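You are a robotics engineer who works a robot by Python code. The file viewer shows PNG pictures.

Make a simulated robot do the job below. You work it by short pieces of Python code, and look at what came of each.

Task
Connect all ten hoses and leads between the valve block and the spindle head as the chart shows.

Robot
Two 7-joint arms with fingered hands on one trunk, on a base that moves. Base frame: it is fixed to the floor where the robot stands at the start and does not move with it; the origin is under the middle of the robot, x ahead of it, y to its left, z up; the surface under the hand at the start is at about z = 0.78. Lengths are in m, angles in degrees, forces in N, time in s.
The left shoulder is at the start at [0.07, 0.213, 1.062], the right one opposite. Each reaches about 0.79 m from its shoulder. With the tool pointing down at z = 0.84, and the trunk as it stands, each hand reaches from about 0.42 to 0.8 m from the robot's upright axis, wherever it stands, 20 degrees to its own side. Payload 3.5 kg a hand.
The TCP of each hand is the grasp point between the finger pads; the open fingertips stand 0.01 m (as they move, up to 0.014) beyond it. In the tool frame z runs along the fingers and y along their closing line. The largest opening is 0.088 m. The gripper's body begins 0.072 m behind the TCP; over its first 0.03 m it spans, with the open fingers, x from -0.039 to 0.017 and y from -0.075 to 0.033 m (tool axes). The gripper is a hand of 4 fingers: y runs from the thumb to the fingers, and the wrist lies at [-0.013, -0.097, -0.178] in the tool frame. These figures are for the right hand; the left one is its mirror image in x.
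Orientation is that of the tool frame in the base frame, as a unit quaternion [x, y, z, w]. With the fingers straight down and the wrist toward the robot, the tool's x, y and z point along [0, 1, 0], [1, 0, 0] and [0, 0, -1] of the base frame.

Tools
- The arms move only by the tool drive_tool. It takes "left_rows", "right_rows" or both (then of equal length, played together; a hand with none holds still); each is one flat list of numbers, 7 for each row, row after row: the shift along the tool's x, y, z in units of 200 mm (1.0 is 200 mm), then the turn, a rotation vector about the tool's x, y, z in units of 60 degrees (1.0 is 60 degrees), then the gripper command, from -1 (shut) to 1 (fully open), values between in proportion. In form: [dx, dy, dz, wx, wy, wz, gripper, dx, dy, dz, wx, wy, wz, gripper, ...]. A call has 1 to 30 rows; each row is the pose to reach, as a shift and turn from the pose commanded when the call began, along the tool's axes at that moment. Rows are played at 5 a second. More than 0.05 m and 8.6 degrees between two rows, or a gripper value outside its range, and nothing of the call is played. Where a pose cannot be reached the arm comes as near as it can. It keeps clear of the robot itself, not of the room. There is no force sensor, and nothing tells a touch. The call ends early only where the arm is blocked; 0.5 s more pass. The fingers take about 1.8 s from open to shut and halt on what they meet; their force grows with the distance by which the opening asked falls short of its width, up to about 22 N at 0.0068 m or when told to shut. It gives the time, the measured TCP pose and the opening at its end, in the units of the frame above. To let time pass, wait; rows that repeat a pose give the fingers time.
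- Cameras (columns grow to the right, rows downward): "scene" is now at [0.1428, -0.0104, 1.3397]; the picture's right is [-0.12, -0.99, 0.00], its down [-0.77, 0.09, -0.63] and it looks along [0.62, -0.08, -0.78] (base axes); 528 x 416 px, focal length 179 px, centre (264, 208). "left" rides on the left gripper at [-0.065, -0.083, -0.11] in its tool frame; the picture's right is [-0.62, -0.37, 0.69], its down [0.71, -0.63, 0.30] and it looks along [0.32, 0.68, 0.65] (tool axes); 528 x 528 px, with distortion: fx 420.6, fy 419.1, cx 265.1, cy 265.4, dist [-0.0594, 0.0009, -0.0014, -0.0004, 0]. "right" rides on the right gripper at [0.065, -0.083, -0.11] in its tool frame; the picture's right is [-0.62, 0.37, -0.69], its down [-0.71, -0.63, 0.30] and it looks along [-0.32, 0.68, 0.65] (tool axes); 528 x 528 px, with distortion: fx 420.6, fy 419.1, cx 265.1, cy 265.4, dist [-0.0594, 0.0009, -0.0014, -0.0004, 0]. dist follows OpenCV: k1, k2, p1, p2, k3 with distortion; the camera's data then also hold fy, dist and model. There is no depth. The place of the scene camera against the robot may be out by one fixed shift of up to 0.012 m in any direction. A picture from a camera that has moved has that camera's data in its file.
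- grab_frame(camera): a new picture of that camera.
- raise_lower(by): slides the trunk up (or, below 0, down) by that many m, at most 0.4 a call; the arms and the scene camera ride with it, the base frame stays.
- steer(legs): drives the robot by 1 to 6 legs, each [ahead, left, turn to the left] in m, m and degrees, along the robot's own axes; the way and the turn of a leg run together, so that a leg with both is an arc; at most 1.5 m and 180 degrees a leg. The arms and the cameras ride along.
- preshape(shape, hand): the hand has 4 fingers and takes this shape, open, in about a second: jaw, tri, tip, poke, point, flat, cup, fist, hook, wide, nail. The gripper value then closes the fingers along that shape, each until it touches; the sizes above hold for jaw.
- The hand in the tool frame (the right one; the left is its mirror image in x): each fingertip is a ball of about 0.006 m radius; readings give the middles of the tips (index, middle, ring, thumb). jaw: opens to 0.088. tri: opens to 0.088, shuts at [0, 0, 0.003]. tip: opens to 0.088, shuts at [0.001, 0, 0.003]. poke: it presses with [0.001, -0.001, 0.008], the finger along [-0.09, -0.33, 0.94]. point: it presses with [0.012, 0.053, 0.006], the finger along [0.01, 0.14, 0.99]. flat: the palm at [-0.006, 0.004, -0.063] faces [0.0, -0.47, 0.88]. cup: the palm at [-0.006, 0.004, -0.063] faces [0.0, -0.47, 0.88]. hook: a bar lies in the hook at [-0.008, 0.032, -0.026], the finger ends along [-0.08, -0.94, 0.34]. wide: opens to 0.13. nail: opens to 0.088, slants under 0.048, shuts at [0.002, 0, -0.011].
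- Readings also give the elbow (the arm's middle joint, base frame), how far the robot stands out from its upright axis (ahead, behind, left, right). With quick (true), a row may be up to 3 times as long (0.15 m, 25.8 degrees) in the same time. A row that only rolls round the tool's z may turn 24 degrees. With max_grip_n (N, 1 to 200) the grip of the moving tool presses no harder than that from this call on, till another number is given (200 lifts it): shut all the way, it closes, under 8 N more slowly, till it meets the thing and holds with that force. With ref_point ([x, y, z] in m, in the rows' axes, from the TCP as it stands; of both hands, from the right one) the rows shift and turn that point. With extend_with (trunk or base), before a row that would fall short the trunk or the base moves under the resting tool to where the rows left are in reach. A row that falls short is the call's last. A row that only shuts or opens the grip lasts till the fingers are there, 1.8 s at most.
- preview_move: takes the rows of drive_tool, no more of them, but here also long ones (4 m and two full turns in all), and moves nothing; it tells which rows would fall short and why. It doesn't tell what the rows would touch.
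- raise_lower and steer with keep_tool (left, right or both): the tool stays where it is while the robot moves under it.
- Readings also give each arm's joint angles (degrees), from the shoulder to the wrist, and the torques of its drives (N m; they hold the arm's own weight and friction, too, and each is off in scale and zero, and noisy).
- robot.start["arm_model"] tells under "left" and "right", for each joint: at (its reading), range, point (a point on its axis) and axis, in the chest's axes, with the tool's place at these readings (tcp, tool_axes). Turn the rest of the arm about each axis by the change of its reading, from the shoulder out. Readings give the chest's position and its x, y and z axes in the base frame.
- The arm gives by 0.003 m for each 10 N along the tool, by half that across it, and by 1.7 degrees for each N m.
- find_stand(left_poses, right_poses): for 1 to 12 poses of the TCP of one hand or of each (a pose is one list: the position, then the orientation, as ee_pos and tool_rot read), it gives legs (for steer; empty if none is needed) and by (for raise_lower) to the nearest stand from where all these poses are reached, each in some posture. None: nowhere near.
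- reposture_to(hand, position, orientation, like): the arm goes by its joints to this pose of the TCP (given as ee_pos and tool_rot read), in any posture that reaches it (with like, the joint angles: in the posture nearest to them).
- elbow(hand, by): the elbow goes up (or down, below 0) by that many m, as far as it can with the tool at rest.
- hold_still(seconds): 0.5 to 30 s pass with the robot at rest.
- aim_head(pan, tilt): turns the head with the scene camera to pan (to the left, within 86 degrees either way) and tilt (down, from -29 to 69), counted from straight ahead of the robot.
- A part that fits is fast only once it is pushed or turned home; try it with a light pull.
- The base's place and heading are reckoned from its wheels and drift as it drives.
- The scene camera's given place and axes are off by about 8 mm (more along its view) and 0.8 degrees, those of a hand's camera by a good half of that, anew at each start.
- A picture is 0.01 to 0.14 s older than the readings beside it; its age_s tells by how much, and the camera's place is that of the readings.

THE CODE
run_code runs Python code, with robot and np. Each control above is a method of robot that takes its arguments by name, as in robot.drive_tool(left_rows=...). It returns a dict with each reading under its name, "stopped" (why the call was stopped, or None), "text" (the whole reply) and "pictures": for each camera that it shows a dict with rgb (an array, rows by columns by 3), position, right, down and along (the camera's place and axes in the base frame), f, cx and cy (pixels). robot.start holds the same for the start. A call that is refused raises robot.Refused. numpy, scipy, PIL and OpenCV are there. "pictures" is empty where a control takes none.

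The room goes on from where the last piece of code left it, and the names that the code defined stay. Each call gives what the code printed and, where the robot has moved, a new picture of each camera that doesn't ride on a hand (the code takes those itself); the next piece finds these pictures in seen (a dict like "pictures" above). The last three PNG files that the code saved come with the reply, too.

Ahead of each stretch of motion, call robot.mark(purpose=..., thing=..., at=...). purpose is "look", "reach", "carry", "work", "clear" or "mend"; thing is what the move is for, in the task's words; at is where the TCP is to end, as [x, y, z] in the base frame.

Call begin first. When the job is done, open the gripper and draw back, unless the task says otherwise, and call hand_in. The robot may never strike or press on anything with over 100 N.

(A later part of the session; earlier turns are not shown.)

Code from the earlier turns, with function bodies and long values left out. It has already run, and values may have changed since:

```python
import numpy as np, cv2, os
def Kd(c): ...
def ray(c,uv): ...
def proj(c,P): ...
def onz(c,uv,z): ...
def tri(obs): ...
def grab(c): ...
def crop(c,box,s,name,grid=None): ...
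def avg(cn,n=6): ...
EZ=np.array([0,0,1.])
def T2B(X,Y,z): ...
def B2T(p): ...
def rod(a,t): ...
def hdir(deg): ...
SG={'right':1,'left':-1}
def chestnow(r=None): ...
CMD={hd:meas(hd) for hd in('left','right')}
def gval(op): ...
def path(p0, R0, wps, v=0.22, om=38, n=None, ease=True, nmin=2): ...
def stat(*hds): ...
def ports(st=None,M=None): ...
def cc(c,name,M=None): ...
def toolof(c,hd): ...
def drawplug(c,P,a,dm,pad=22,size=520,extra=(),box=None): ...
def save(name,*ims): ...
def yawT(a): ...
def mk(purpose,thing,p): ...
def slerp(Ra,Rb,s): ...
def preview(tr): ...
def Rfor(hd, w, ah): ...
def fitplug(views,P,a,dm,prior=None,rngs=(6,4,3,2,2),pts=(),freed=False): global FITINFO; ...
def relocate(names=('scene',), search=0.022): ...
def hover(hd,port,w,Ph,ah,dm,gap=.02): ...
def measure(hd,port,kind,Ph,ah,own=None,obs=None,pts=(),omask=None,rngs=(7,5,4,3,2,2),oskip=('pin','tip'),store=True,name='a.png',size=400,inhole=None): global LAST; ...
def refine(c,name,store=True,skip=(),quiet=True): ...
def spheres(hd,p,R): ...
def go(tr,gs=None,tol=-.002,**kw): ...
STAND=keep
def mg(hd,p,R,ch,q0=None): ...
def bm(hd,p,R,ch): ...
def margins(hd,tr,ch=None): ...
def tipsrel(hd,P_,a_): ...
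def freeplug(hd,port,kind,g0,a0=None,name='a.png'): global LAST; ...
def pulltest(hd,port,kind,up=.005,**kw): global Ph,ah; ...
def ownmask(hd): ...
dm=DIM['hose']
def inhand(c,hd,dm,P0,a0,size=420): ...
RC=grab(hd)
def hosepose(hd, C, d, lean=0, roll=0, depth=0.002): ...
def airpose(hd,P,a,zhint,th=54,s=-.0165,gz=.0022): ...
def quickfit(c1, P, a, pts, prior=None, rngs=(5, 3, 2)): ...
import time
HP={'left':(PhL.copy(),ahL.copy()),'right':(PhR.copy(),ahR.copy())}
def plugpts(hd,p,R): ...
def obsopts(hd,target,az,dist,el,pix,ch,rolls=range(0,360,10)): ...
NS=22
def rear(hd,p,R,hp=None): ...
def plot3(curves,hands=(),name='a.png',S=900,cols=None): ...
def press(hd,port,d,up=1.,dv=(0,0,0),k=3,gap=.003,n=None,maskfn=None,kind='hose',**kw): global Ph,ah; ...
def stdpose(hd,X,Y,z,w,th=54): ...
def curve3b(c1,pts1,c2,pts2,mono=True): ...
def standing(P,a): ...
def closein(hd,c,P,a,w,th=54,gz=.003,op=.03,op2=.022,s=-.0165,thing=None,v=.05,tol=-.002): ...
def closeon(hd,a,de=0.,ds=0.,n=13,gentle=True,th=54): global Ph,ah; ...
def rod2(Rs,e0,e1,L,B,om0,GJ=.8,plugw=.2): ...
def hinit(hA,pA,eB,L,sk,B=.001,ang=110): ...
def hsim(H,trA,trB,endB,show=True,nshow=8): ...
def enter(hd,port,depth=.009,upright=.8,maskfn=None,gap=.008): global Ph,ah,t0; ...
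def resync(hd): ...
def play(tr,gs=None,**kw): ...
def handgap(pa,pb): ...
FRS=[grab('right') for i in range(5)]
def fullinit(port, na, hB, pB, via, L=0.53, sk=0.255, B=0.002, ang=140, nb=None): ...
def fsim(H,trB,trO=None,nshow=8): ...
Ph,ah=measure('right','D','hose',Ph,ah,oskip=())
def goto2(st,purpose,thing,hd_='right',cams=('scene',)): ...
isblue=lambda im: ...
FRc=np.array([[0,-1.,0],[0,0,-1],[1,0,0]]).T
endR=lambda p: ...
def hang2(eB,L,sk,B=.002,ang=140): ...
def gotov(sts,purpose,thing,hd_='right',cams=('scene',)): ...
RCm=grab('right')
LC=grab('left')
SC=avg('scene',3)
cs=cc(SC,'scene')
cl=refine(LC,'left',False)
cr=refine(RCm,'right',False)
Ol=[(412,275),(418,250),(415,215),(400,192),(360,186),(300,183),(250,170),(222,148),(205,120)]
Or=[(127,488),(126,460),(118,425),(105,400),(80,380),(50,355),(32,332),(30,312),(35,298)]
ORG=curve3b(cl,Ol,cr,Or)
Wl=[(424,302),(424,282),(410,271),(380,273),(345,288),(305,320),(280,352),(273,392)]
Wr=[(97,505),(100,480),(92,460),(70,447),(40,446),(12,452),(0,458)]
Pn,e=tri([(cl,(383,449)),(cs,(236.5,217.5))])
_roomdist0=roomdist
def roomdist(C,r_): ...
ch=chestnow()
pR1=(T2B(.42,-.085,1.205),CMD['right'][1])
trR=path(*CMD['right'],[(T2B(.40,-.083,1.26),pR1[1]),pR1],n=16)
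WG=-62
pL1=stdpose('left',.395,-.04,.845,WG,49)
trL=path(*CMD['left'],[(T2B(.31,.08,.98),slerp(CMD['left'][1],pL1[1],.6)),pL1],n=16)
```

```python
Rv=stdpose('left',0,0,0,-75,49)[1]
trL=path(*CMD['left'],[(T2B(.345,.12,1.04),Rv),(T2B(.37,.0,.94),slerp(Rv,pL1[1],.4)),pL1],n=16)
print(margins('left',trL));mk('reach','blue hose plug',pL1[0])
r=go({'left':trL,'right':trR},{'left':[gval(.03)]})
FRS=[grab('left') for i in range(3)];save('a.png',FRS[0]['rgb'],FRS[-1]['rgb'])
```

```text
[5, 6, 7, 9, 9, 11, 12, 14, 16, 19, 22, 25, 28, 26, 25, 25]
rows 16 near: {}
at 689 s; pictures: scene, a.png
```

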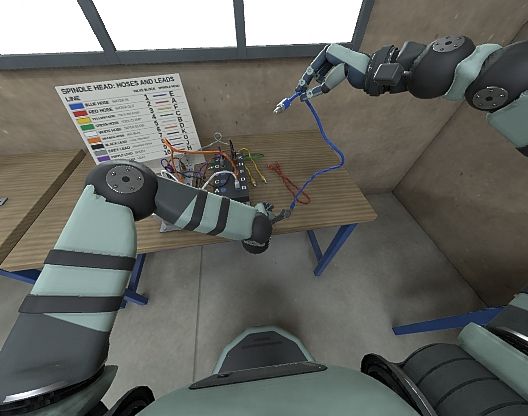

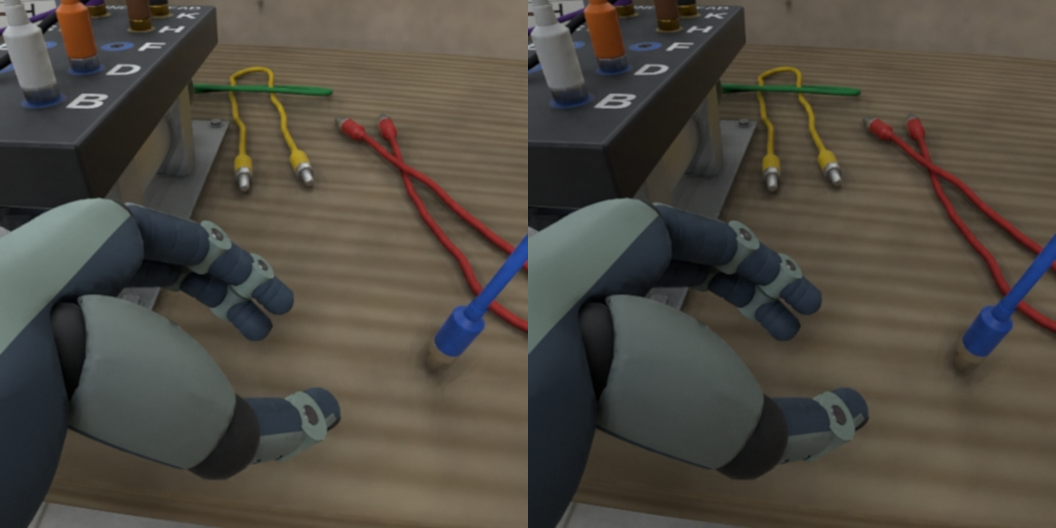

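```python
LA=avg('left',3);c1=cc(LA,'left');YG=(c1,STAND)
tp=onz(c1,(437,362),.785);a0=T2B(-.15,.15,-1);a0/=np.linalg.norm(a0)
P1,a1=quickfit(c1,tp-a0*.0125,a0,[(-.0275,(468,319)),(-.006,(451,343)),(.0125,(437,362))])
PA,aA=fitplug([(c1,ownmask('left'),['pin','tip','nut'])],P1,a1,dm,standing,rngs=(5,3,2,2),pts=[(c1,.0125,np.array([437.,362.]),1.)]);print(B2T(PA),B2T(aA),FITINFO)
P3,a3=fitplug([(c1,ownmask('left'),['pin','tip','nut'])],PA,aA,dm,None,rngs=(3,2,2),pts=[(c1,.0125,np.array([437.,362.]),1.)]);print(B2T(P3),B2T(a3),FITINFO)
save('a.png',drawplug(c1,PA,aA,dm,15,500))
for w in(-55,-62,-70):print(w,mg('left',*airpose('left',PA,aA,hdir(w),th=49),chestnow()))
```

```text
[ 0.4412 -0.1177  0.7973] [ 0.1426  0.0603 -0.9879] [43]
[ 0.4422 -0.1183  0.7958] [ 0.1287  0.0709 -0.9892] [43]
-55 18
-62 21
-70 24
at 689 s; pictures: a.png
```

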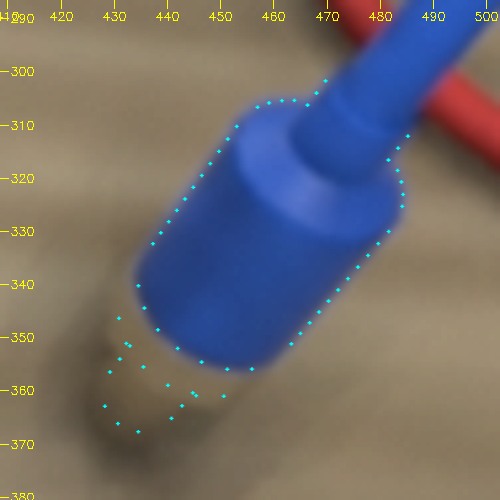

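```python
hd='left';P4,a4=closein('left',LA,PA,aA,-60,th=49,gz=.0035,s=-.016,v=.08,op=.032)
pt,Rt=toolof(RC,'left');print('by the earlier fit:');tipsrel('left',Rt.T@(PA-pt),Rt.T@aA)
```

```text
rows 8 near: {'l-table': (21, 5)}
left T [ 0.4384 -0.1163  0.8136] err mm [ 0.2  0.2 -0.5] deg 0.1 open 0.021 q [96.5, -15.4, 59.2, 79.3, 52.9, 53.7, 50.3] elb [0.23 0.16 1.08]
moved [ 0.7  2.7 -0.2] theta 53.8 ay 0.03 [36]
index s -20.6 e 4.1 y 17.0 r 17.5
middle s -9.1 e -4.6 y 16.0 r 16.7
thumb s -16.2 e -0.3 y -17.4 r 17.4
by the earlier fit:
index s -20.2 e 3.8 y 18.3 r 18.7
middle s -9.4 e -5.8 y 17.6 r 18.6
thumb s -15.2 e -1.1 y -15.9 r 16.0
at 691 s; pictures: scene, a.png
```

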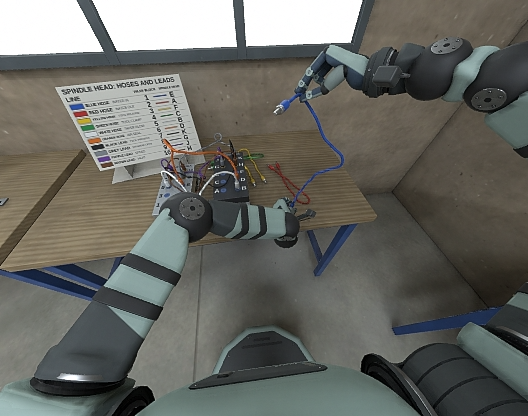

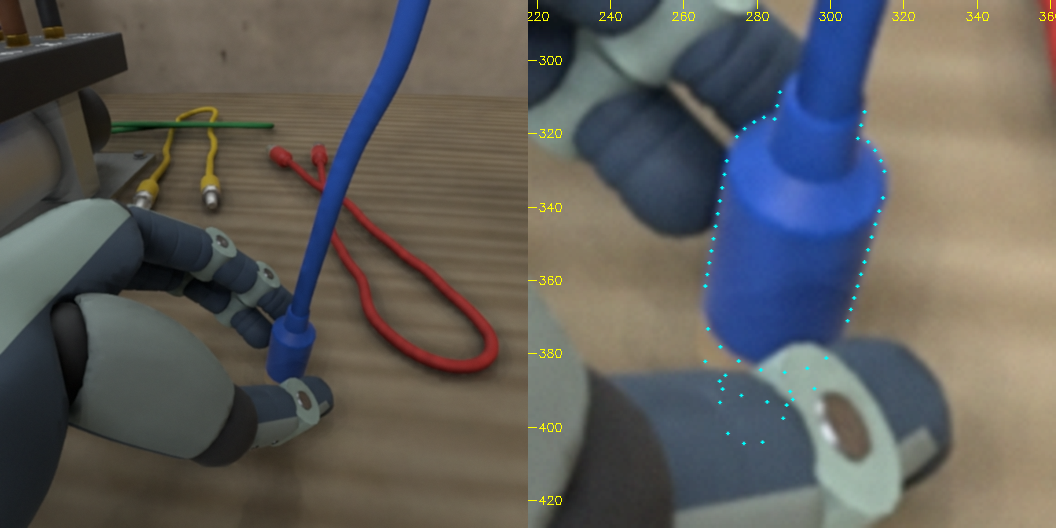

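```python
p,R=CMD['left'];Rn=R@rod(np.array([0,1.,0]),np.radians(4));print(np.degrees(np.arccos((Rn.T@aA)[2])),np.degrees(np.arccos((R.T@aA)[2])))
play({'left':[(p,Rn)]},{'left':[gval(.021)]})
closeon('left',aA,de=.001,ds=0,gentle=True,n=16,th=49)
```

```text
45.25779686180343 49.257732005266
axis at grip [-0.5  0.7  0.7] theta 46.9 [21]
opening 0.0099
index s -21.8 e 6.9 y 9.5 r 11.7
middle s -11.3 e -2.8 y 11.0 r 11.3
thumb s -16.6 e 0.5 y -10.2 r 10.2
at 695 s; pictures: scene, a.png
```

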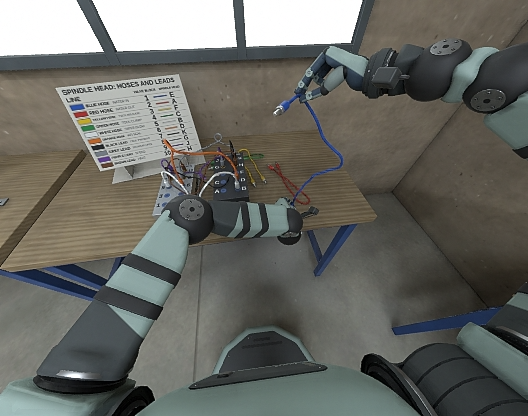

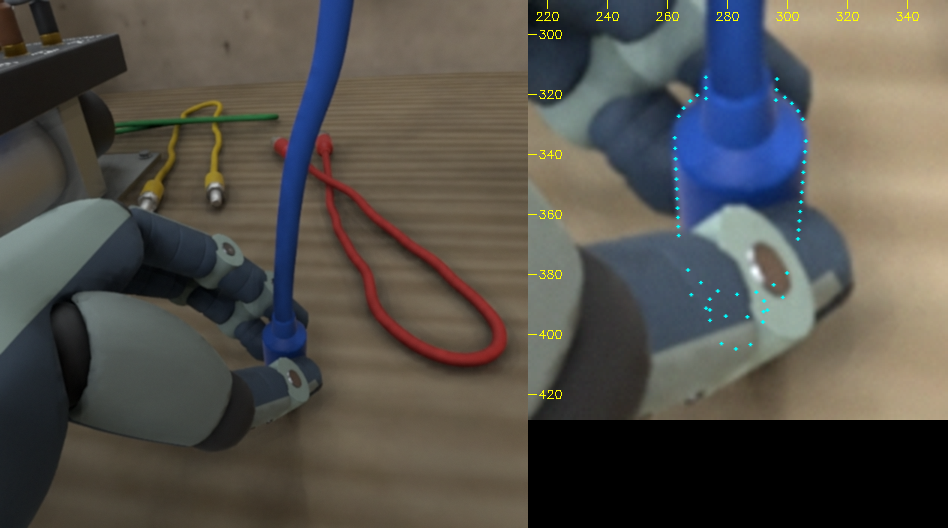

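```python
ch=chestnow();Q=ports()['E']+[0,0,.015];WE=-40;hd='left'
HB=hinit('left',CMD['left'],endR(CMD['right']),.46,.26,B=.002,ang=150);print('n alpha',round(yawT((CMD['left'][1]@HB['fA'])[:,0])))
SC=grab('scene');cs=cc(SC,'scene');A2=crop(SC,(260,60,380,230),3.5,None,20)
for u in proj(cs,HB['PP']):cv2.circle(A2,(int((u[0]-259.5)*3.5),int((u[1]-59.5)*3.5)),2,(0,255,255),-1)
save('a.png',A2)
pLh=hover('left','E',WE,*HP['left'],dm,.016);cands=[]
for az in(-90,-110):
  for dist,el in((.38,42),(.42,50),(.46,56)):
    for pix in((108,330),(128,420)):
        for p,R in obsopts('right',Q,az,dist,el,pix,ch,rolls=range(0,360,20)):
            yt=yawT(R[:,1])
            if 20<yt<125 and R[2,2]<0:
                m=mg('right',p,R,ch)
                if m>20:cands.append((az,dist,el,pix,p,R,m))
out_=[]
for az,dist,el,pix,p,R,m in cands:
    tb=[(CMD['right'][0]+[0,0,.1],CMD['right'][1]),(p+[0,0,.15],slerp(CMD['right'][1],R,.5)),(p,R)];ta=[(T2B(.45,-.08,.98),CMD['left'][1]),(pLh[0]+[0,0,.15],pLh[1]),pLh];H=dict(HB)
    for pa,pb in zip(ta,tb):H['Rs'],PP,m0,m1=rod2(H['Rs'],(rear('left',*pa)[0],pa[1]@H['fA']),endR(pb),H['L'],H['B'],H['om'])
    mt=pLh[1].T@m0*1e3;out_.append((np.linalg.norm(mt),az,dist,el,pix,B2T(p).round(3),round(yawT(R[:,1])),R[2,0].round(2),m,mt.round(),p,R))
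out_.sort(key=lambda a:a[0]);print(len(out_))
for i,o in enumerate(out_[:22]):print(i,o[1:10])
```

```text
n alpha 160
2
0 (-110, 0.38, 42, (128, 420), array([ 0.554, -0.04 ,  1.082]), 30, np.float64(0.73), 21, array([-9., 45., 14.]))
1 (-110, 0.38, 42, (108, 330), array([ 0.547, -0.064,  1.055]), 23, np.float64(0.75), 36, array([-15.,  48.,  21.]))
at 695 s; pictures: a.png
```

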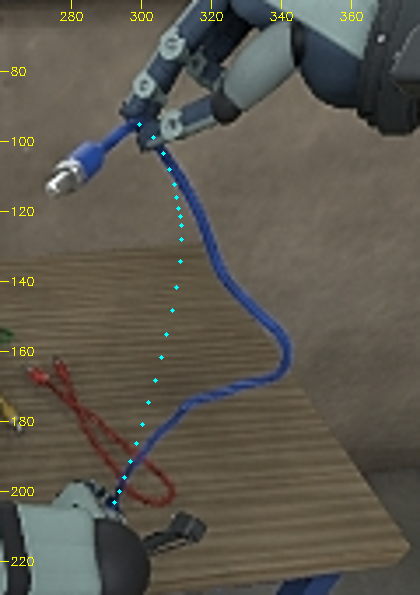

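```python
obsH=np.array([(x/3.5+260-.5,y/3.5+60-.5) for x,y in[(190,200),(220,270),(260,320),(288,355),(275,382),(230,392),(185,406),(150,440),(125,475)]]);res_=[]
for rollc in(-60,-30,0,30,60):
  for B,ang,L in((.002,150,.48),(.002,180,.47),(.003,180,.48)):
    Fc=rod(EZ,np.radians(-22))@FRc@rod(EZ,np.radians(rollc));eR=lambda p,Fc=Fc:(p[0]+p[1]@[0,-.003,.003],p[1]@Fc)
    H=hinit('left',CMD['left'],eR(CMD['right']),L,.265,B=B,ang=ang);uv=proj(cs,H['PP']);uv=np.array([np.interp(np.linspace(0,NS,200),range(NS+1),uv[:,j]) for j in(0,1)]).T
    res_.append((np.linalg.norm(obsH[:,None]-uv[None],axis=2).min(1).mean(),rollc,B,ang,L,round(yawT((CMD['left'][1]@H['fA'])[:,0])),H,eR))
res_.sort(key=lambda r:r[0])
for r_ in res_[:5]:print(r_[:6])
HB,endR=res_[0][6:8];cands=[]
for az in(-115,-128,-140):
  for dist,el in((.38,42),(.42,50),(.45,55)):
    for pix in((108,330),(128,420)):
        for p,R in obsopts('right',Q,az,dist,el,pix,ch,rolls=range(0,360,20)):
            yt=yawT(R[:,1])
            if 0<yt<125 and R[2,2]<0:
                m=mg('right',p,R,ch)
                if m>15:cands.append((az,dist,el,pix,p,R,m))
out_=[]
for az,dist,el,pix,p,R,m in cands:
    tb=[(CMD['right'][0]+[0,0,.1],CMD['right'][1]),(p+[0,0,.15],slerp(CMD['right'][1],R,.5)),(p,R)];ta=[(T2B(.45,-.08,.98),CMD['left'][1]),(pLh[0]+[0,0,.15],pLh[1]),pLh];H=dict(HB)
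    for pa,pb in zip(ta,tb):H['Rs'],PP,m0,m1=rod2(H['Rs'],(rear('left',*pa)[0],pa[1]@H['fA']),endR(pb),H['L'],H['B'],H['om'])
    mt=pLh[1].T@m0*1e3;out_.append((np.linalg.norm(mt),az,dist,el,pix,B2T(p).round(3),round(yawT(R[:,1])),R[2,0].round(2),m,mt.round(),p,R))
out_.sort(key=lambda a:a[0]);print(len(out_))
for i,o in enumerate(out_[:22]):print(i,o[1:10])
```

```text
(np.float64(14.666359193130571), -60, 0.002, 150, 0.48, 134)
(np.float64(15.569961998075948), -60, 0.003, 180, 0.48, 140)
(np.float64(16.067901979519362), -60, 0.002, 180, 0.47, 137)
(np.float64(17.202403306175174), -30, 0.003, 180, 0.48, 146)
(np.float64(17.64822577737595), -30, 0.002, 150, 0.48, 152)
94
0 (-140, 0.42, 50, (128, 420), array([0.428, 0.056, 1.141]), 108, np.float64(-0.3), 27, array([ 0.,  3., -5.]))
1 (-128, 0.42, 50, (108, 330), array([0.461, 0.028, 1.149]), 124, np.float64(-0.48), 25, array([-0.,  2., -6.]))
2 (-140, 0.42, 50, (108, 330), array([0.446, 0.051, 1.15 ]), 109, np.float64(-0.48), 25, array([ 1.,  4., -5.]))
3 (-140, 0.45, 55, (108, 330), array([0.443, 0.056, 1.185]), 116, np.float64(-0.41), 17, array([ 1.,  0., -7.]))
4 (-140, 0.45, 55, (128, 420), array([0.422, 0.058, 1.174]), 118, np.float64(-0.25), 16, array([ 0., -2., -7.]))
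5 (-140, 0.45, 55, (128, 420), array([0.437, 0.057, 1.181]), 102, np.float64(-0.19), 16, array([-0.,  7., -3.]))
6 (-128, 0.38, 42, (128, 420), array([0.45 , 0.027, 1.094]), 116, np.float64(-0.39), 35, array([-1.,  6., -5.]))
7 (-140, 0.38, 42, (128, 420), array([0.424, 0.056, 1.089]), 111, np.float64(-0.44), 31, array([ 1., -2., -7.]))
8 (-128, 0.38, 42, (108, 330), array([0.466, 0.024, 1.102]), 117, np.float64(-0.58), 31, array([-0.,  6., -5.]))
9 (-140, 0.38, 42, (108, 330), array([0.437, 0.053, 1.098]), 113, np.float64(-0.6), 25, array([ 1., -3., -7.]))
10 (-140, 0.45, 55, (108, 330), array([0.457, 0.048, 1.188]), 101, np.float64(-0.36), 18, array([-0.,  9., -3.]))
11 (-140, 0.38, 42, (108, 330), array([0.451, 0.044, 1.103]), 101, np.float64(-0.55), 31, array([-1.,  9., -3.]))
12 (-140, 0.42, 50, (108, 330), array([0.431, 0.056, 1.144]), 123, np.float64(-0.48), 20, array([ 1., -6., -8.]))
13 (-128, 0.42, 50, (128, 420), array([0.456, 0.028, 1.146]), 110, np.float64(-0.24), 21, array([-1., 10., -3.]))
14 (-140, 0.42, 50, (128, 420), array([0.415, 0.055, 1.132]), 123, np.float64(-0.34), 23, array([ 1., -7., -8.]))
15 (-140, 0.38, 42, (128, 420), array([0.438, 0.052, 1.097]), 97, np.float64(-0.34), 37, array([-2., 11., -1.]))
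16 (-128, 0.42, 50, (108, 330), array([0.476, 0.021, 1.153]), 110, np.float64(-0.42), 26, array([-1., 12., -3.]))
17 (-140, 0.42, 50, (128, 420), array([0.443, 0.051, 1.148]), 93, np.float64(-0.19), 31, array([-2., 12., -0.]))
18 (-140, 0.42, 50, (108, 330), array([0.459, 0.04 , 1.153]), 94, np.float64(-0.39), 29, array([-1., 13., -0.]))
19 (-140, 0.45, 55, (128, 420), array([0.451, 0.051, 1.186]), 86, np.float64(-0.07), 23, array([-2., 13.,  1.]))
20 (-140, 0.38, 42, (128, 420), array([0.412, 0.055, 1.078]), 124, np.float64(-0.47), 24, array([  1., -13.,  -9.]))
21 (-140, 0.45, 55, (108, 330), array([0.468, 0.035, 1.189]), 85, np.float64(-0.25), 21, array([-2., 15.,  2.]))
at 695 s; pictures: none, as the robot has not moved
```

```python
res_=[]
for rollc in(-60,-90,-120,-150):
  for B,ang,L in((.002,150,.48),(.003,170,.48)):
    Fc=rod(EZ,np.radians(-22))@FRc@rod(EZ,np.radians(rollc));eR=lambda p,Fc=Fc:(p[0]+p[1]@[0,-.003,.003],p[1]@Fc)
    H=hinit('left',CMD['left'],eR(CMD['right']),L,.265,B=B,ang=ang);uv=proj(cs,H['PP']);uv=np.array([np.interp(np.linspace(0,NS,200),range(NS+1),uv[:,j]) for j in(0,1)]).T
    res_.append((np.linalg.norm(obsH[:,None]-uv[None],axis=2).min(1).mean(),rollc,B,ang,L,round(yawT((CMD['left'][1]@H['fA'])[:,0])),H,eR))
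res_.sort(key=lambda r:r[0]);print([r_[:6] for r_ in res_[:3]]);HB,endR=res_[0][6:8]
pRo=out_[6][10:12];ORGP=np.vstack([ORG[:,:3],T2B(.49,.25,1.06),T2B(.53,.27,1.0)])
def curvegap(hd,pp,Cv,plug=True):
    t=np.linspace(0,len(Cv)-1,60);Cv=np.array([np.interp(t,range(len(Cv)),Cv[:,j]) for j in range(3)]).T
    C,r_=spheres(hd,*pp)
    if plug:C2,r2=plugpts(hd,*pp);C=np.vstack([C,C2]);r_=np.r_[r_,r2]
    return round(((np.linalg.norm(Cv[:,None]-C[None],axis=2)-r_).min()-.003)*1e3)
pLa=(pLh[0]+[0,0,.13],pLh[1]);pRa=(pRo[0]+T2B(.0,-.01,.19),slerp(CMD['right'][1],pRo[1],.6))
trL=path(*CMD['left'],[(T2B(.445,-.11,.92),CMD['left'][1]),(T2B(.49,-.05,1.08),slerp(CMD['left'][1],pLh[1],.4)),(T2B(.55,.07,1.115),pLh[1]),pLa],v=.16);n=len(trL)
trR=path(*CMD['right'],[(T2B(.41,-.1,1.29),slerp(CMD['right'][1],pRo[1],.1)),(T2B(.41,-.08,1.34),slerp(CMD['right'][1],pRo[1],.35)),pRa],n=n)
print(n,margins('left',trL),margins('right',trR));print([curvegap('left',p,ORGP) for p in trL]);print([round(handgap(a,b)*1e3) for a,b in zip(trL,trR)])
H1,o1=hsim(HB,trL,trR,endR,nshow=6)
tL2=path(*pLa,[pLh],v=.075);tR2=path(*pRa,[pRo],n=len(tL2));print(margins('right',trR+tR2)[n:],[curvegap('left',p,ORGP) for p in tL2],[round(handgap(a,b)*1e3) for a,b in zip(tL2,tR2)]);H2,o2=hsim(H1,tL2,tR2,endR,nshow=3)
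plot3(o1[::3]+o2[::3]+[o2[-1],ORGP],[('left',*tL2[-1]),('right',*tR2[-1])])
```

```text
[(np.float64(7.809017396842366), -150, 0.002, 150, 0.48, 65), (np.float64(10.127617608473798), -150, 0.003, 170, 0.48, 100), (np.float64(10.288998131520447), -120, 0.002, 150, 0.48, 92)]
18 [17, 19, 20, 20, 18, 18, 16, 15, 14, 14, 14, 14, 12, 9, 7, 4, 2, 1] [40, 40, 38, 36, 34, 33, 31, 30, 28, 27, 27, 27, 28, 29, 31, 34, 32, 31]
[163, 154, 145, 139, 132, 126, 119, 113, 110, 104, 96, 85, 80, 81, 79, 68, 53, 47]
[253, 248, 240, 229, 212, 189, 165, 141, 119, 104, 93, 84, 81, 76, 69, 71, 76, 77]
(0, [1, 10, -5], [13, 7, 27], [28, 30], 'span 0.37 zmin 0.84')
(3, [-1, 12, -5], [13, 8, 26], [28, 29], 'span 0.35 zmin 0.93')
(6, [-4, 16, -4], [13, 4, 22], [29, 29], 'span 0.29 zmin 1.02')
(9, [-7, 18, -2], [11, 1, 21], [29, 28], 'span 0.25 zmin 1.10')
(12, [-12, 17, 3], [9, 4, 22], [29, 29], 'span 0.24 zmin 1.13')
(15, [-14, 17, 5], [9, 5, 22], [30, 29], 'span 0.24 zmin 1.12')
(17, [-13, 17, 4], [9, 7, 22], [30, 29], 'span 0.25 zmin 1.09')
[32, 35, 37, 37, 37, 36, 36, 35, 34, 33, 33] [43, 33, 19, 4, -10, -24, -37, -28, -15, -6, -3] [76, 71, 64, 58, 52, 47, 41, 37, 32, 30, 29]
(0, [-13, 17, 4], [9, 6, 22], [30, 29], 'span 0.24 zmin 1.09')
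(3, [-12, 16, 2], [9, 4, 23], [29, 29], 'span 0.23 zmin 1.05')
(6, [-11, 15, -1], [8, 0, 23], [29, 29], 'span 0.21 zmin 1.01')
(9, [-9, 13, -4], [7, -5, 21], [29, 27], 'span 0.20 zmin 0.97')
(10, [-9, 12, -5], [7, -6, 20], [29, 27], 'span 0.20 zmin 0.96')
at 695 s; pictures: a.png
```

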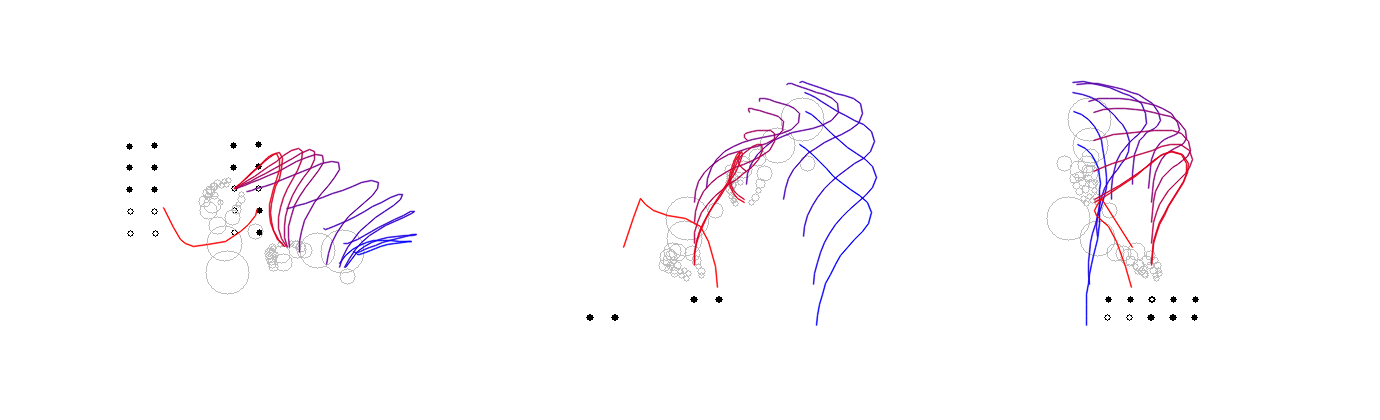

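```python
WE=-48;pLh=hover('left','E',WE,*HP['left'],dm,.016)
o=obsopts('right',Q,-122,.38,42,(128,400),ch,rolls=range(0,360,5));pRo=min([pr for pr in o if pr[1][2,2]<0],key=lambda pr:abs(yawT(pr[1][:,1])-112));print(B2T(pRo[0]),mg('right',*pRo,ch),round(handgap(pLh,pRo)*1e3))
Rt_=stdpose('left',0,0,0,-60,47)[1];pLa=(pLh[0]+[0,0,.11],slerp(pLh[1],Rt_,.4));pRa=(pRo[0]+T2B(.0,-.0,.19),slerp(CMD['right'][1],pRo[1],.6))
trL=path(*CMD['left'],[(T2B(.445,-.11,.92),CMD['left'][1]),(T2B(.49,-.05,1.07),Rt_),(T2B(.55,.07,1.10),Rt_),pLa],v=.17);n=len(trL)
trR=path(*CMD['right'],[(T2B(.41,-.1,1.29),slerp(CMD['right'][1],pRo[1],.1)),(T2B(.41,-.08,1.34),slerp(CMD['right'][1],pRo[1],.35)),pRa],n=n)
print(n,margins('left',trL),[curvegap('left',p,ORGP) for p in trL],[round(handgap(a,b)*1e3) for a,b in zip(trL,trR)])
mk('carry','blue hose to port E',pLa[0]);play({'left':[CMD['left']]},max_grip_n=18) if False else None
r=go({'left':trL,'right':trR});print(r['left_opening'])
LC=grab('left');RCm=grab('right');save('a.png',LC['rgb'],RCm['rgb'])
Ph,ah,im=inhand(LC,'left',dm,*HP['left']);tipsrel('left',Ph,ah)
```

```text
[0.475  0.0123 1.0979] 34 44
17 [17, 19, 20, 19, 18, 14, 14, 11, 7, 2, -99, -99, -99, -99, -99, -99, -99] [163, 154, 144, 138, 130, 122, 112, 105, 99, 89, 78, 73, 72, 70, 53, 32, 23] [252, 247, 237, 224, 204, 177, 150, 126, 110, 104, 104, 108, 106, 101, 102, 105, 107]
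rows 17 near: {}
right hand would fall short: row 16, 17 (row 16: the arm would meet the robot's body; short by 0.017 m and 2.0 degrees; the last pose is in reach with the trunk moved by 0.15 m; with extend_with the robot looks for a place from which the rows are in reach)
left fingertips at the last pose, as now bent (base frame): [[0.591, -0.052, 1.059], [0.589, -0.042, 1.048], [0.557, 0.001, 1.077], [0.571, -0.053, 1.054]]
right fingertips at the last pose, as now bent (base frame): [[0.452, -0.123, 1.285], [0.469, -0.132, 1.285], [0.456, -0.165, 1.336], [0.454, -0.138, 1.28]]
Traceback (most recent call last):
  File "code381", line 8, in <module>
    r=go({'left':trL,'right':trR});print(r['left_opening'])
  File "code55", line 33, in go
    if not preview(tr): raise RuntimeError('out of reach')
                        ^^^^^^^^^^^^^^^^^^^^^^^^^^^^^^^^^^
RuntimeError: out of reach
at 695 s; pictures: scene
```

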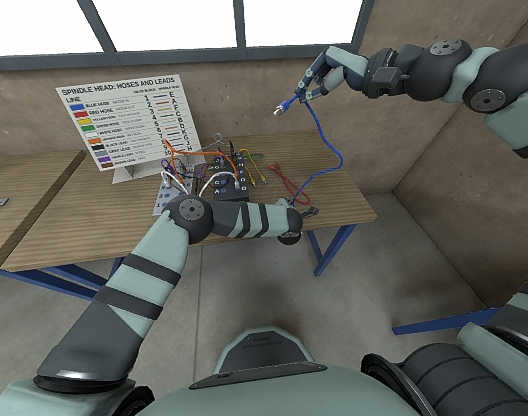

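```python
for dz,dx,dy,f in((.15,-.01,-.01,.6),(.15,-.02,-.04,.5),(.13,0,0,.7)):
    pRa=(pRo[0]+T2B(dx,dy,dz),slerp(CMD['right'][1],pRo[1],f))
    trR=path(*CMD['right'],[(T2B(.41,-.1,1.28),slerp(CMD['right'][1],pRo[1],.1)),(T2B(.42,-.08,1.30),slerp(CMD['right'][1],pRo[1],.3)),pRa],n=n)
    tL2=path(*pLa,[pLh],v=.075);tR2=path(*pRa,[pRo],n=len(tL2));print(dz,preview({'left':trL+tL2,'right':trR+tR2}),min(round(handgap(a,b)*1e3) for a,b in zip(trL+tL2,trR+tR2)))
```

```text
0.15 True 44
0.15 True 44
0.13 True 44
at 695 s; pictures: scene
```

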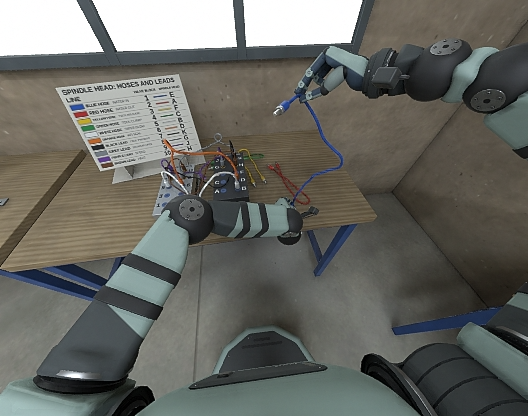

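```python
save('a.png',crop(cl,(270,160,440,330),4,None,10),crop(cr,(50,370,220,528),4,None,10))
```

```text
at 695 s; pictures: a.png
```

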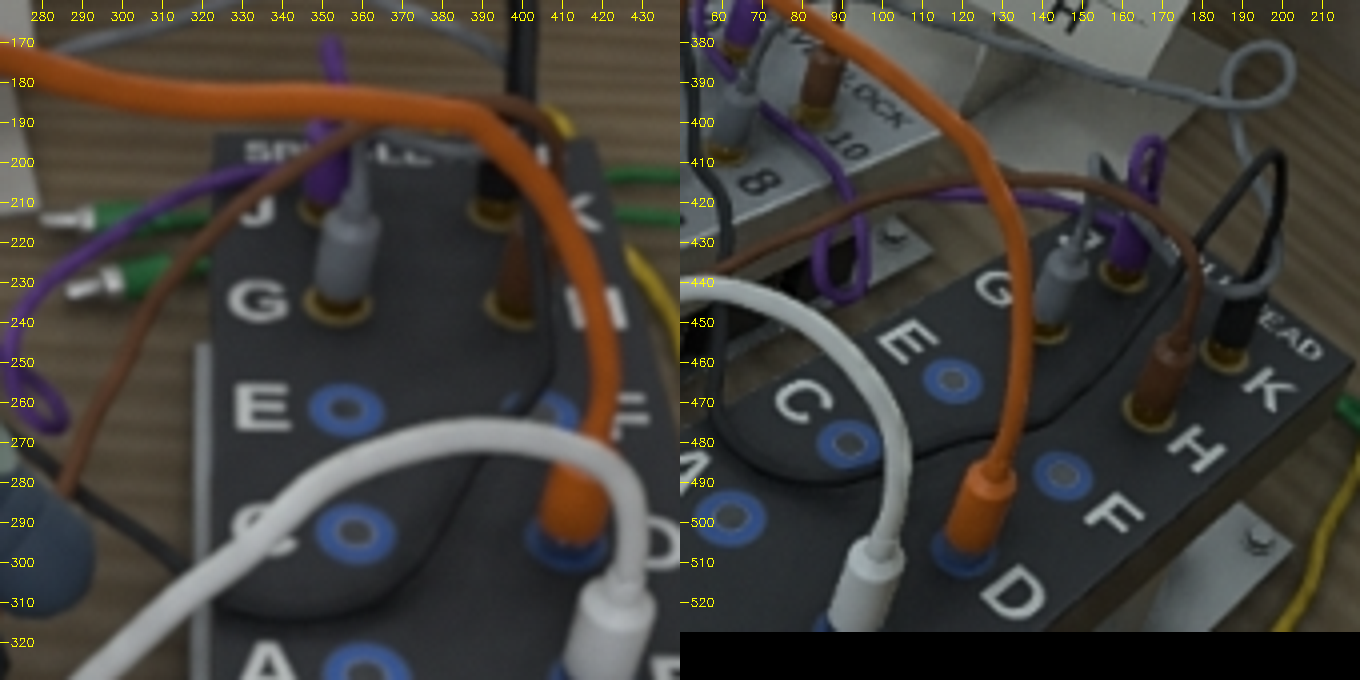

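```python
Bl=[(408,194),(396,185),(360,192),(343,200),(326,212),(310,229),(298,252),(287,278)];Br=[(176,450),(178,435),(168,421),(152,416),(130,414),(110,416),(90,423),(75,429),(60,436),(45,443)]
BR=curve3b(cl,Bl,cr,Br)
for q in BR:print('brown',B2T(q[:3]).round(3),round(q[3]*1e3,1))
Kl=[(403,230),(407,250),(398,264),(388,280),(377,300),(362,312),(342,314),(325,311)];Kr=[(180,428),(170,443),(160,458),(148,470),(135,477),(120,480),(103,486),(88,490),(74,488),(62,480)]
for q in curve3b(cl,Kl,cr,Kr):print('black',B2T(q[:3]).round(3),round(q[3]*1e3,1))
print({k:B2T(ports()[k]).round(3) for k in 'EFCG'})
```

```text
brown [0.606 0.079 0.957] 0.1
brown [0.604 0.093 0.968] 0.1
brown [0.6   0.128 0.962] 0.0
brown [0.599 0.144 0.953] 0.1
brown [0.588 0.161 0.946] 0.0
brown [0.573 0.176 0.935] 0.1
brown [0.549 0.187 0.924] 0.1
brown [0.524 0.196 0.913] 0.1
black [0.582 0.082 0.929] 0.1
black [0.555 0.081 0.926] 0.1
black [0.544 0.09  0.917] 0.1
black [0.527 0.1   0.912] 0.1
black [0.506 0.111 0.906] 0.0
black [0.481 0.128 0.918] 0.0
black [0.493 0.143 0.9  ] 0.5
black [0.51  0.158 0.88 ] 1.3
{'E': array([0.568, 0.127, 0.896]), 'F': array([0.569, 0.077, 0.896]), 'C': array([0.524, 0.127, 0.896]), 'G': array([0.613, 0.127, 0.896])}
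at 695 s; pictures: none, as the robot has not moved
```

```python
pRa=(pRo[0]+T2B(-.01,-.01,.15),slerp(CMD['right'][1],pRo[1],.6))
trL=path(*CMD['left'],[(T2B(.445,-.11,.92),CMD['left'][1]),(T2B(.49,-.05,1.07),Rt_),(T2B(.55,.07,1.10),Rt_),pLa],v=.17);n=len(trL)
trR=path(*CMD['right'],[(T2B(.41,-.1,1.28),slerp(CMD['right'][1],pRo[1],.1)),(T2B(.42,-.08,1.30),slerp(CMD['right'][1],pRo[1],.3)),pRa],n=n)
tL2=path(*pLa,[pLh],v=.08);tR2=path(*pRa,[pRo],n=len(tL2))
mk('carry','blue hose to port E',pLh[0]);r=go({'left':trL+tL2,'right':trR+tR2});print(r['left_opening']);hd='left';Ph,ah=HP['left']
Ph,ah=measure('left','E','hose',Ph,ah,oskip=());tipsrel('left',Ph,ah);save('b.png',LAST['obs']['rgb'],LAST['own']['rgb']);stat()
```

```text
rows 26 near: {'l-plugs': (20, 25)}
0.0095
l:E,F 1.1mm/0.1px r:1,2,4,A,C,E,F 1.0mm/0.3px tip-port T mm [ 1.1 -0.4 15.6] nut gap 31.0 tilt [-1.9 -4.3] in hand [13.   0.5 14.9] [ 0.702 -0.065  0.709] [24, 42]
index s -23.0 e 6.0 y 8.5 r 10.4
middle s -12.9 e -4.1 y 9.7 r 10.5
thumb s -18.3 e 0.9 y -10.9 r 11.0
left T [0.5678 0.1273 0.9456] err mm [0.4 0.2 0.4] deg 0.23 open 0.0095 q [105.9, 25.7, 76.8, 85.0, 54.3, 33.5, 24.4] elb [0.23 0.37 1.13]
right T [0.4743 0.013  1.0988] err mm [-0.7  0.8  0.9] deg 0.41 open 0.0001 q [123.1, 12.3, 49.3, 44.2, -10.6, -78.6, -90.5] elb [ 0.19 -0.2   1.21]
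at 702 s; pictures: scene, a.png, b.png
```

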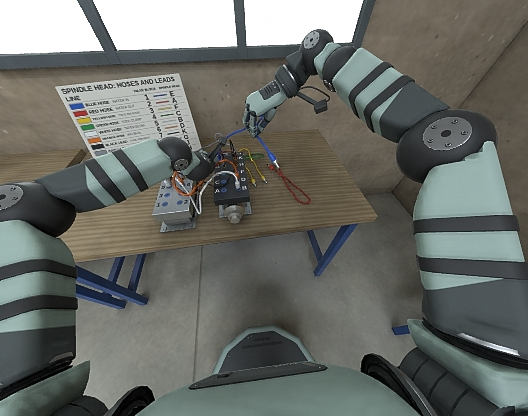

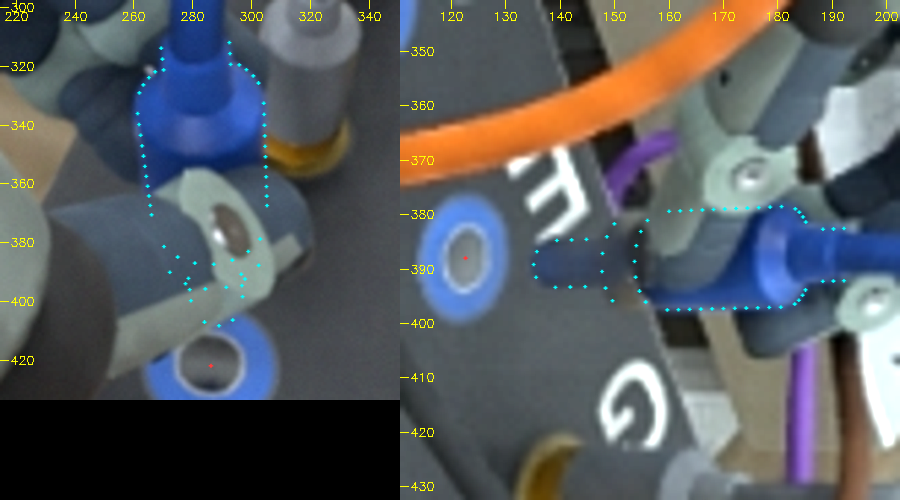

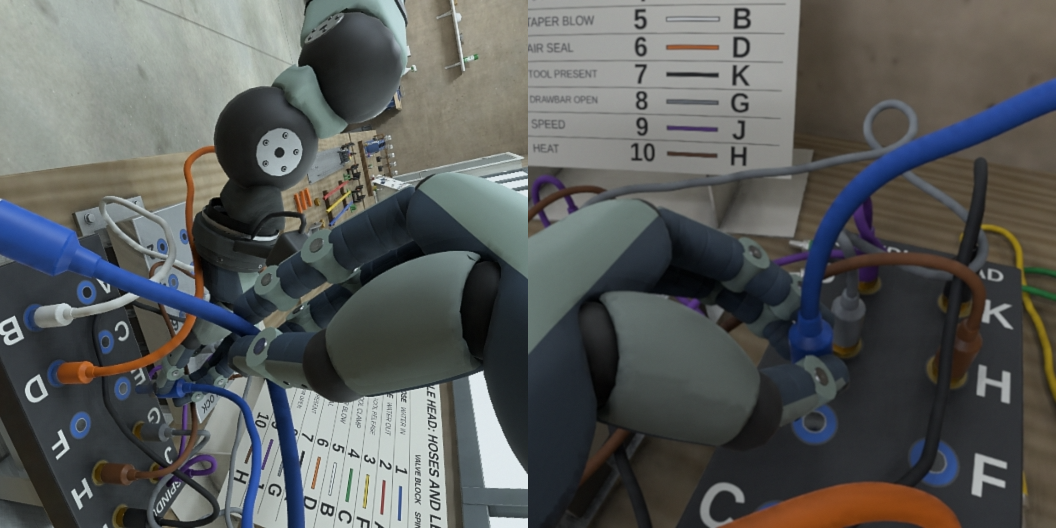

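```python
enter('left','E',depth=.007,upright=.8,gap=.009)
g=LAST['P'][2]-LAST['Q'][2];tl=np.degrees(np.linalg.norm(LAST['a'][:2]))
if g<.0125 and tl<3.5: press('left','E',.010,up=.7,k=4,gap=.006,name='b.png',n=17)
```

```text
F [-1.   0.   4.6] 0.0096
left no rings r:A,C,E,F 1.0mm/0.4px tip-port T mm [ 0.  -0.1 -4. ] nut gap 11.5 tilt [ 0.9 -0.1] in hand [12.7  1.2 14.3] [ 0.703 -0.04   0.71 ] [25, 24]
give [0.4 1.1 3.5]
index s -22.1 e 6.1 y 8.4 r 10.4
middle s -11.5 e -3.9 y 8.7 r 9.5
thumb s -17.9 e 1.0 y -11.2 r 11.2
F [ 2.1 -0.1  8.5] 0.0095
left no rings r:A,C,E,F 0.9mm/0.3px tip-port T mm [ -0.1  -0.1 -10.4] nut gap 5.1 tilt [-0.5 -0.5] in hand [12.8  1.7 15.1] [ 0.712 -0.064  0.699] [26, 34]
give [-0.4  1.2  7.7]
index s -23.0 e 5.4 y 7.3 r 9.1
middle s -12.3 e -4.5 y 7.9 r 9.1
thumb s -18.3 e 0.3 y -12.1 r 12.1
at 704 s; pictures: scene, a.png, b.png
```

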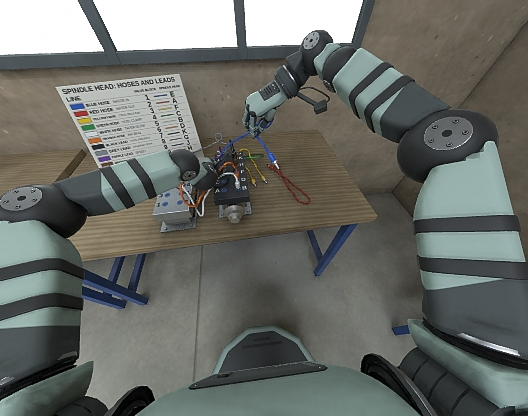

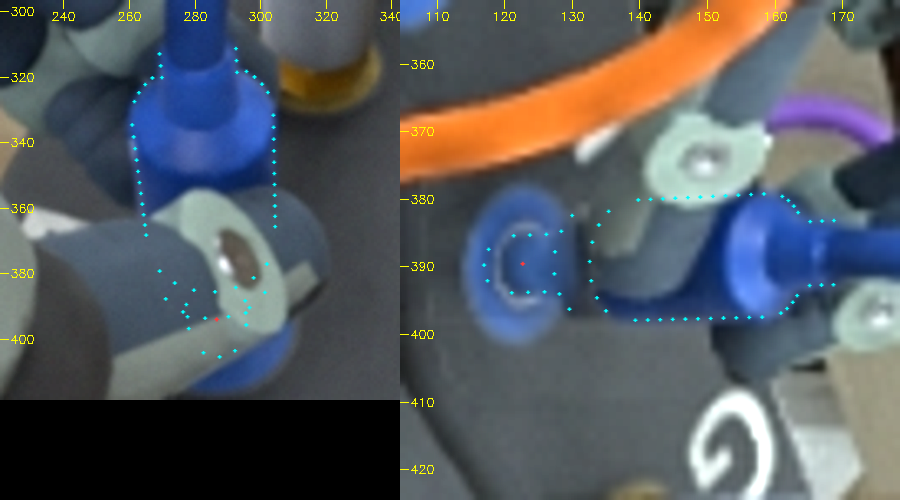

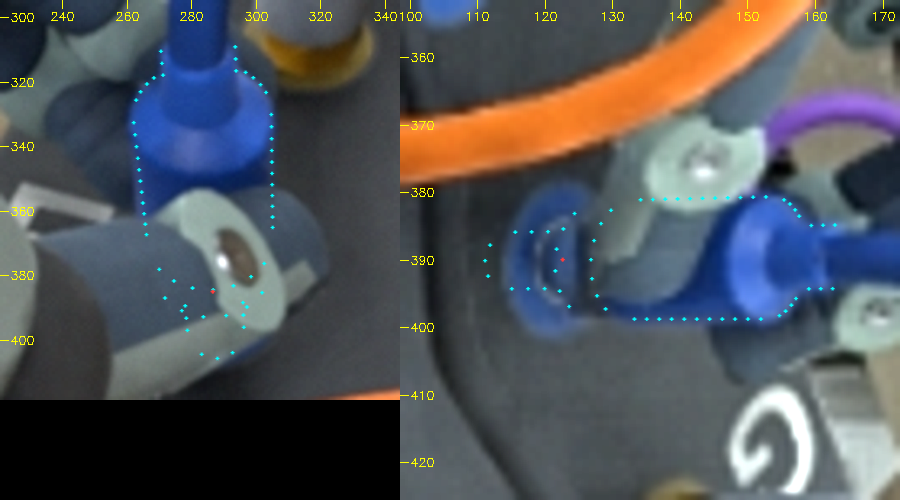

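```python
press('left','E',.0105,up=.5,k=4,gap=.001)
g=LAST['P'][2]-LAST['Q'][2]
if g<.0022: g=pulltest('left','E','hose',up=.005)
```

```text
F [ 1.2  0.2 16. ] 0.0097
left no rings r:A,C,F 1.1mm/0.2px tip-port T mm [ -0.5  -0.4 -16.8] nut gap -1.4 tilt [-1.8 -1.5] in hand [12.   1.8 14.5] [ 0.711 -0.095  0.697] [23, 32]
give [-0.6  1.3 10.6]
index s -22.2 e 5.2 y 6.7 r 8.4
middle s -13.6 e -5.6 y 8.5 r 10.2
thumb s -18.2 e 1.7 y -11.6 r 11.7
pull F [ 1.3 -1.9 -6.9]
left no rings r:A,C,E,F 1.4mm/0.2px tip-port T mm [ -0.1  -0.3 -14.8] nut gap 0.7 tilt [-0.6 -0.8] in hand [13.   0.6 14.8] [ 0.695 -0.063  0.717] [24, 32]
at 707 s; pictures: scene, a.png, c.png
```

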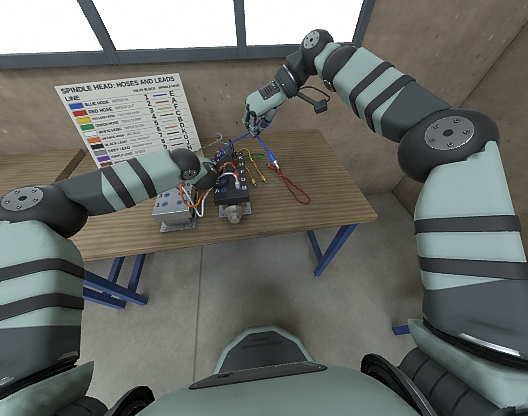

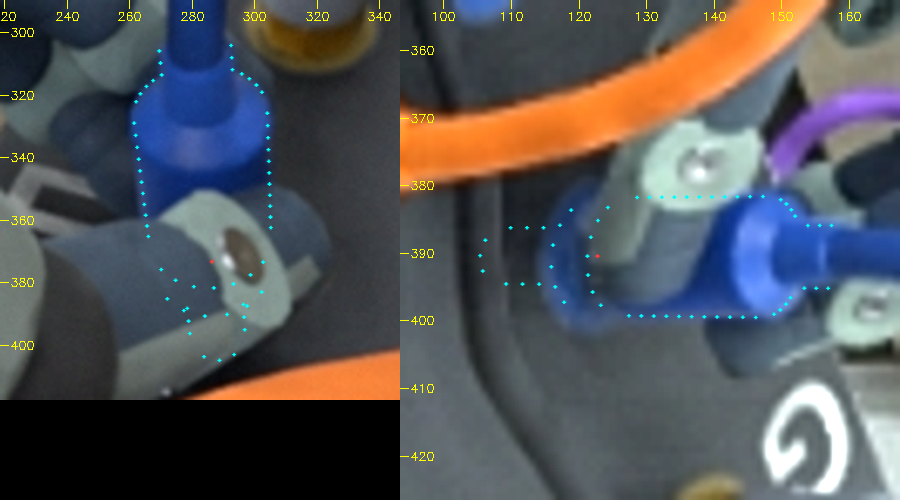

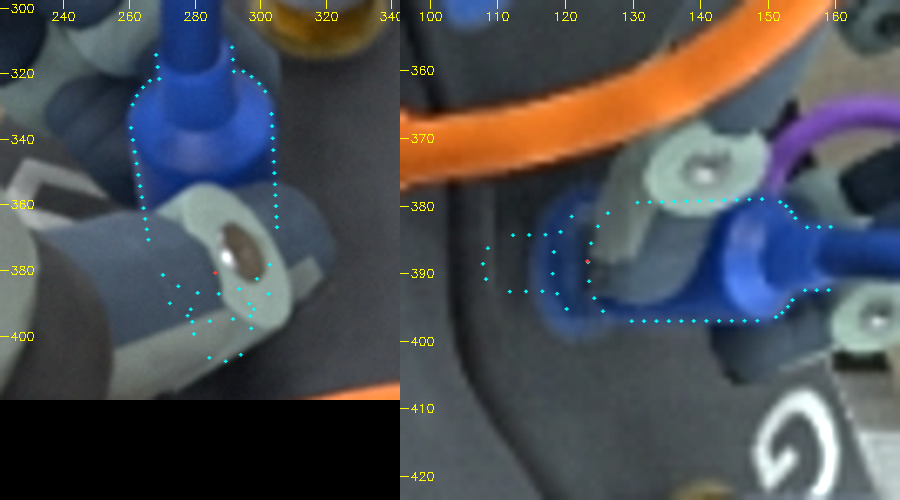

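```python
RCm=grab('right');SC=avg('scene',3);c1=cc(RCm,'right');cs=cc(SC,'scene');pR=toolof(RCm,'right')
C1,e1=tri([(c1,(62,250)),(cs,(271.5,156))]);print(B2T(C1),e1);C2,e2=tri([(c1,(112,272)),(cs,(268,151))]);print(B2T(C2),e2)
o,v=ray(c1,(62,250));Cr=o+v/(v@c1['along'])*420*.0144/56
a0=(Cr-(pR[0]+pR[1]@[0,-.003,.003]));a0/=np.linalg.norm(a0);print(B2T(Cr),B2T(a0))
PB,aB=fitplug([(c1,None,['pin','tip','nut','ring']),(cs,None,['pin','tip','nut','rear','relief'])],Cr+a0*.0275,a0,dm,lambda P,a:(a-a0)/.3,rngs=(5,4,3,2,2));print(B2T(PB),B2T(aB),FITINFO,'tool',pR[1].T@(PB-pR[0]),pR[1].T@aB)
save('a.png',drawplug(c1,PB,aB,dm,box=(0,180,80)),drawplug(cs,PB,aB,dm,15,500))
```

```text
[ 0.4265 -0.0279  1.0571] [np.float64(0.002913719778412812), np.float64(0.002913719778412846)]
[ 0.4371 -0.0205  1.066 ] [np.float64(0.002654319830348498), np.float64(0.0026543198303485105)]
[ 0.4273 -0.0357  1.0698] [-0.6889 -0.6335 -0.3523]
[ 0.4111 -0.0382  1.0432] [-0.6738 -0.4876 -0.5552] [30, 29] tool [ 0.0897 -0.0312  0.0219] [ 0.9319 -0.2908  0.2167]
at 707 s; pictures: a.png
```

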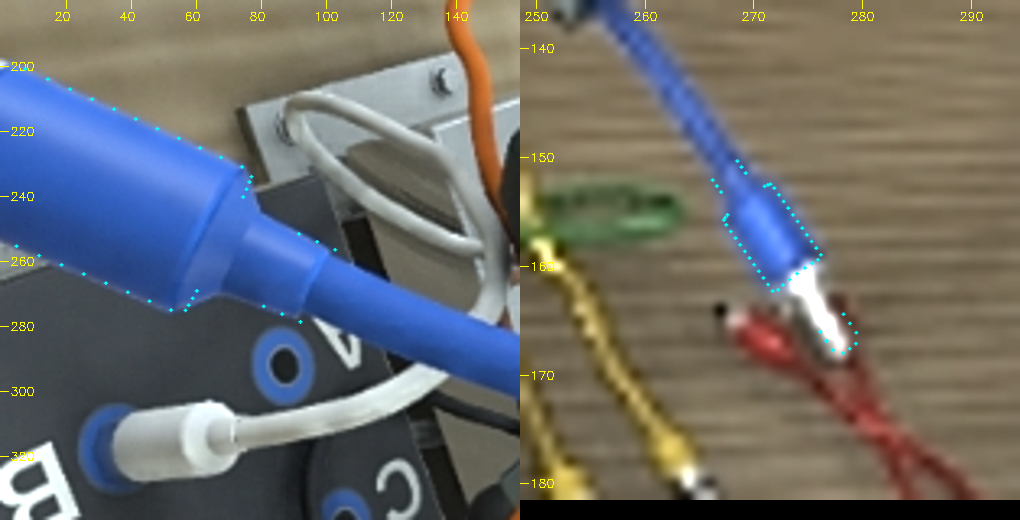

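```python
Pt,at=pR[1].T@(PB-pR[0]),pR[1].T@aB;nt=endR((np.zeros(3),np.eye(3)))[1][:,0];print(nt)
g0=pR[1].T@(-EZ)
def tailR(pr,Pt=Pt,at=at,g0=g0,k=.3):
    g=pr[1].T@(-EZ);dg=(g-g0);dg-=at*(dg@at);a=at+k*dg;a/=np.linalg.norm(a);P=Pt+dg*k*.06
    return pr[0]+pr[1]@P,pr[1]@a
def nport(hd,Rg,nw,a,wport,th=48):
    nw=nw-a*(nw@a);a_h=np.array([-np.sin(np.radians(th))*SG[hd],0,np.cos(np.radians(th))]);return yawT(Rfor(hd,wport,a_h)@Rg.T@nw)
ch=chestnow();sol=[];tt=time.time();qL=np.radians([119,40,59,92,30,14,11])
for pos in((.46,.12,1.2),(.5,.05,1.2)):
  for yt in(-30,-5,20,45,70):
    for lean in(-55,-35,-15):
      for roll in(-40,-15,10):
        pr=hosepose('right',T2B(*pos),hdir(yt+90),lean,roll);m=mg('right',*pr,ch)
        if m<14:continue
        P,a=tailR(pr)
        for w in(-15,-35,-55,-75,-95,-115):
            pl=airpose('left',P,a,hdir(w),th=48);g=handgap(pl,pr)
            if g<.015:continue
            ml=mg('left',*pl,ch,qL)
            if ml>14:sol.append((round(nport('left',pl[1],pr[1]@nt,a,-90)),pos,yt,lean,roll,w,m,ml,round(g*1e3),B2T(a).round(2)))
print(len(sol),round(time.time()-tt));sol.sort(key=lambda s:(s[0]+120)%360)
for s in sol[:25]:print(s)
```

```text
[0.3244 0.803  0.5   ]
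8 2
(79, (0.46, 0.12, 1.2), 70, -15, -40, -75, 41, 22, 20, array([-0.8 ,  0.2 , -0.57]))
(80, (0.46, 0.12, 1.2), 70, -35, -40, -95, 41, 28, 19, array([-0.61,  0.3 , -0.73]))
(80, (0.5, 0.05, 1.2), 70, -35, -40, -95, 41, 21, 19, array([-0.61,  0.3 , -0.73]))
(82, (0.46, 0.12, 1.2), 70, -15, -15, -115, 27, 20, 17, array([-0.85,  0.1 , -0.52]))
(86, (0.46, 0.12, 1.2), 70, -55, -40, -115, 41, 28, 23, array([-0.39,  0.35, -0.85]))
(91, (0.46, 0.12, 1.2), 70, -15, -40, -95, 41, 19, 28, array([-0.8 ,  0.2 , -0.57]))
(95, (0.46, 0.12, 1.2), 70, -35, -40, -115, 41, 19, 31, array([-0.61,  0.3 , -0.73]))
(103, (0.46, 0.12, 1.2), 70, -15, -40, -115, 41, 15, 33, array([-0.8 ,  0.2 , -0.57]))
at 707 s; pictures: none, as the robot has not moved
```

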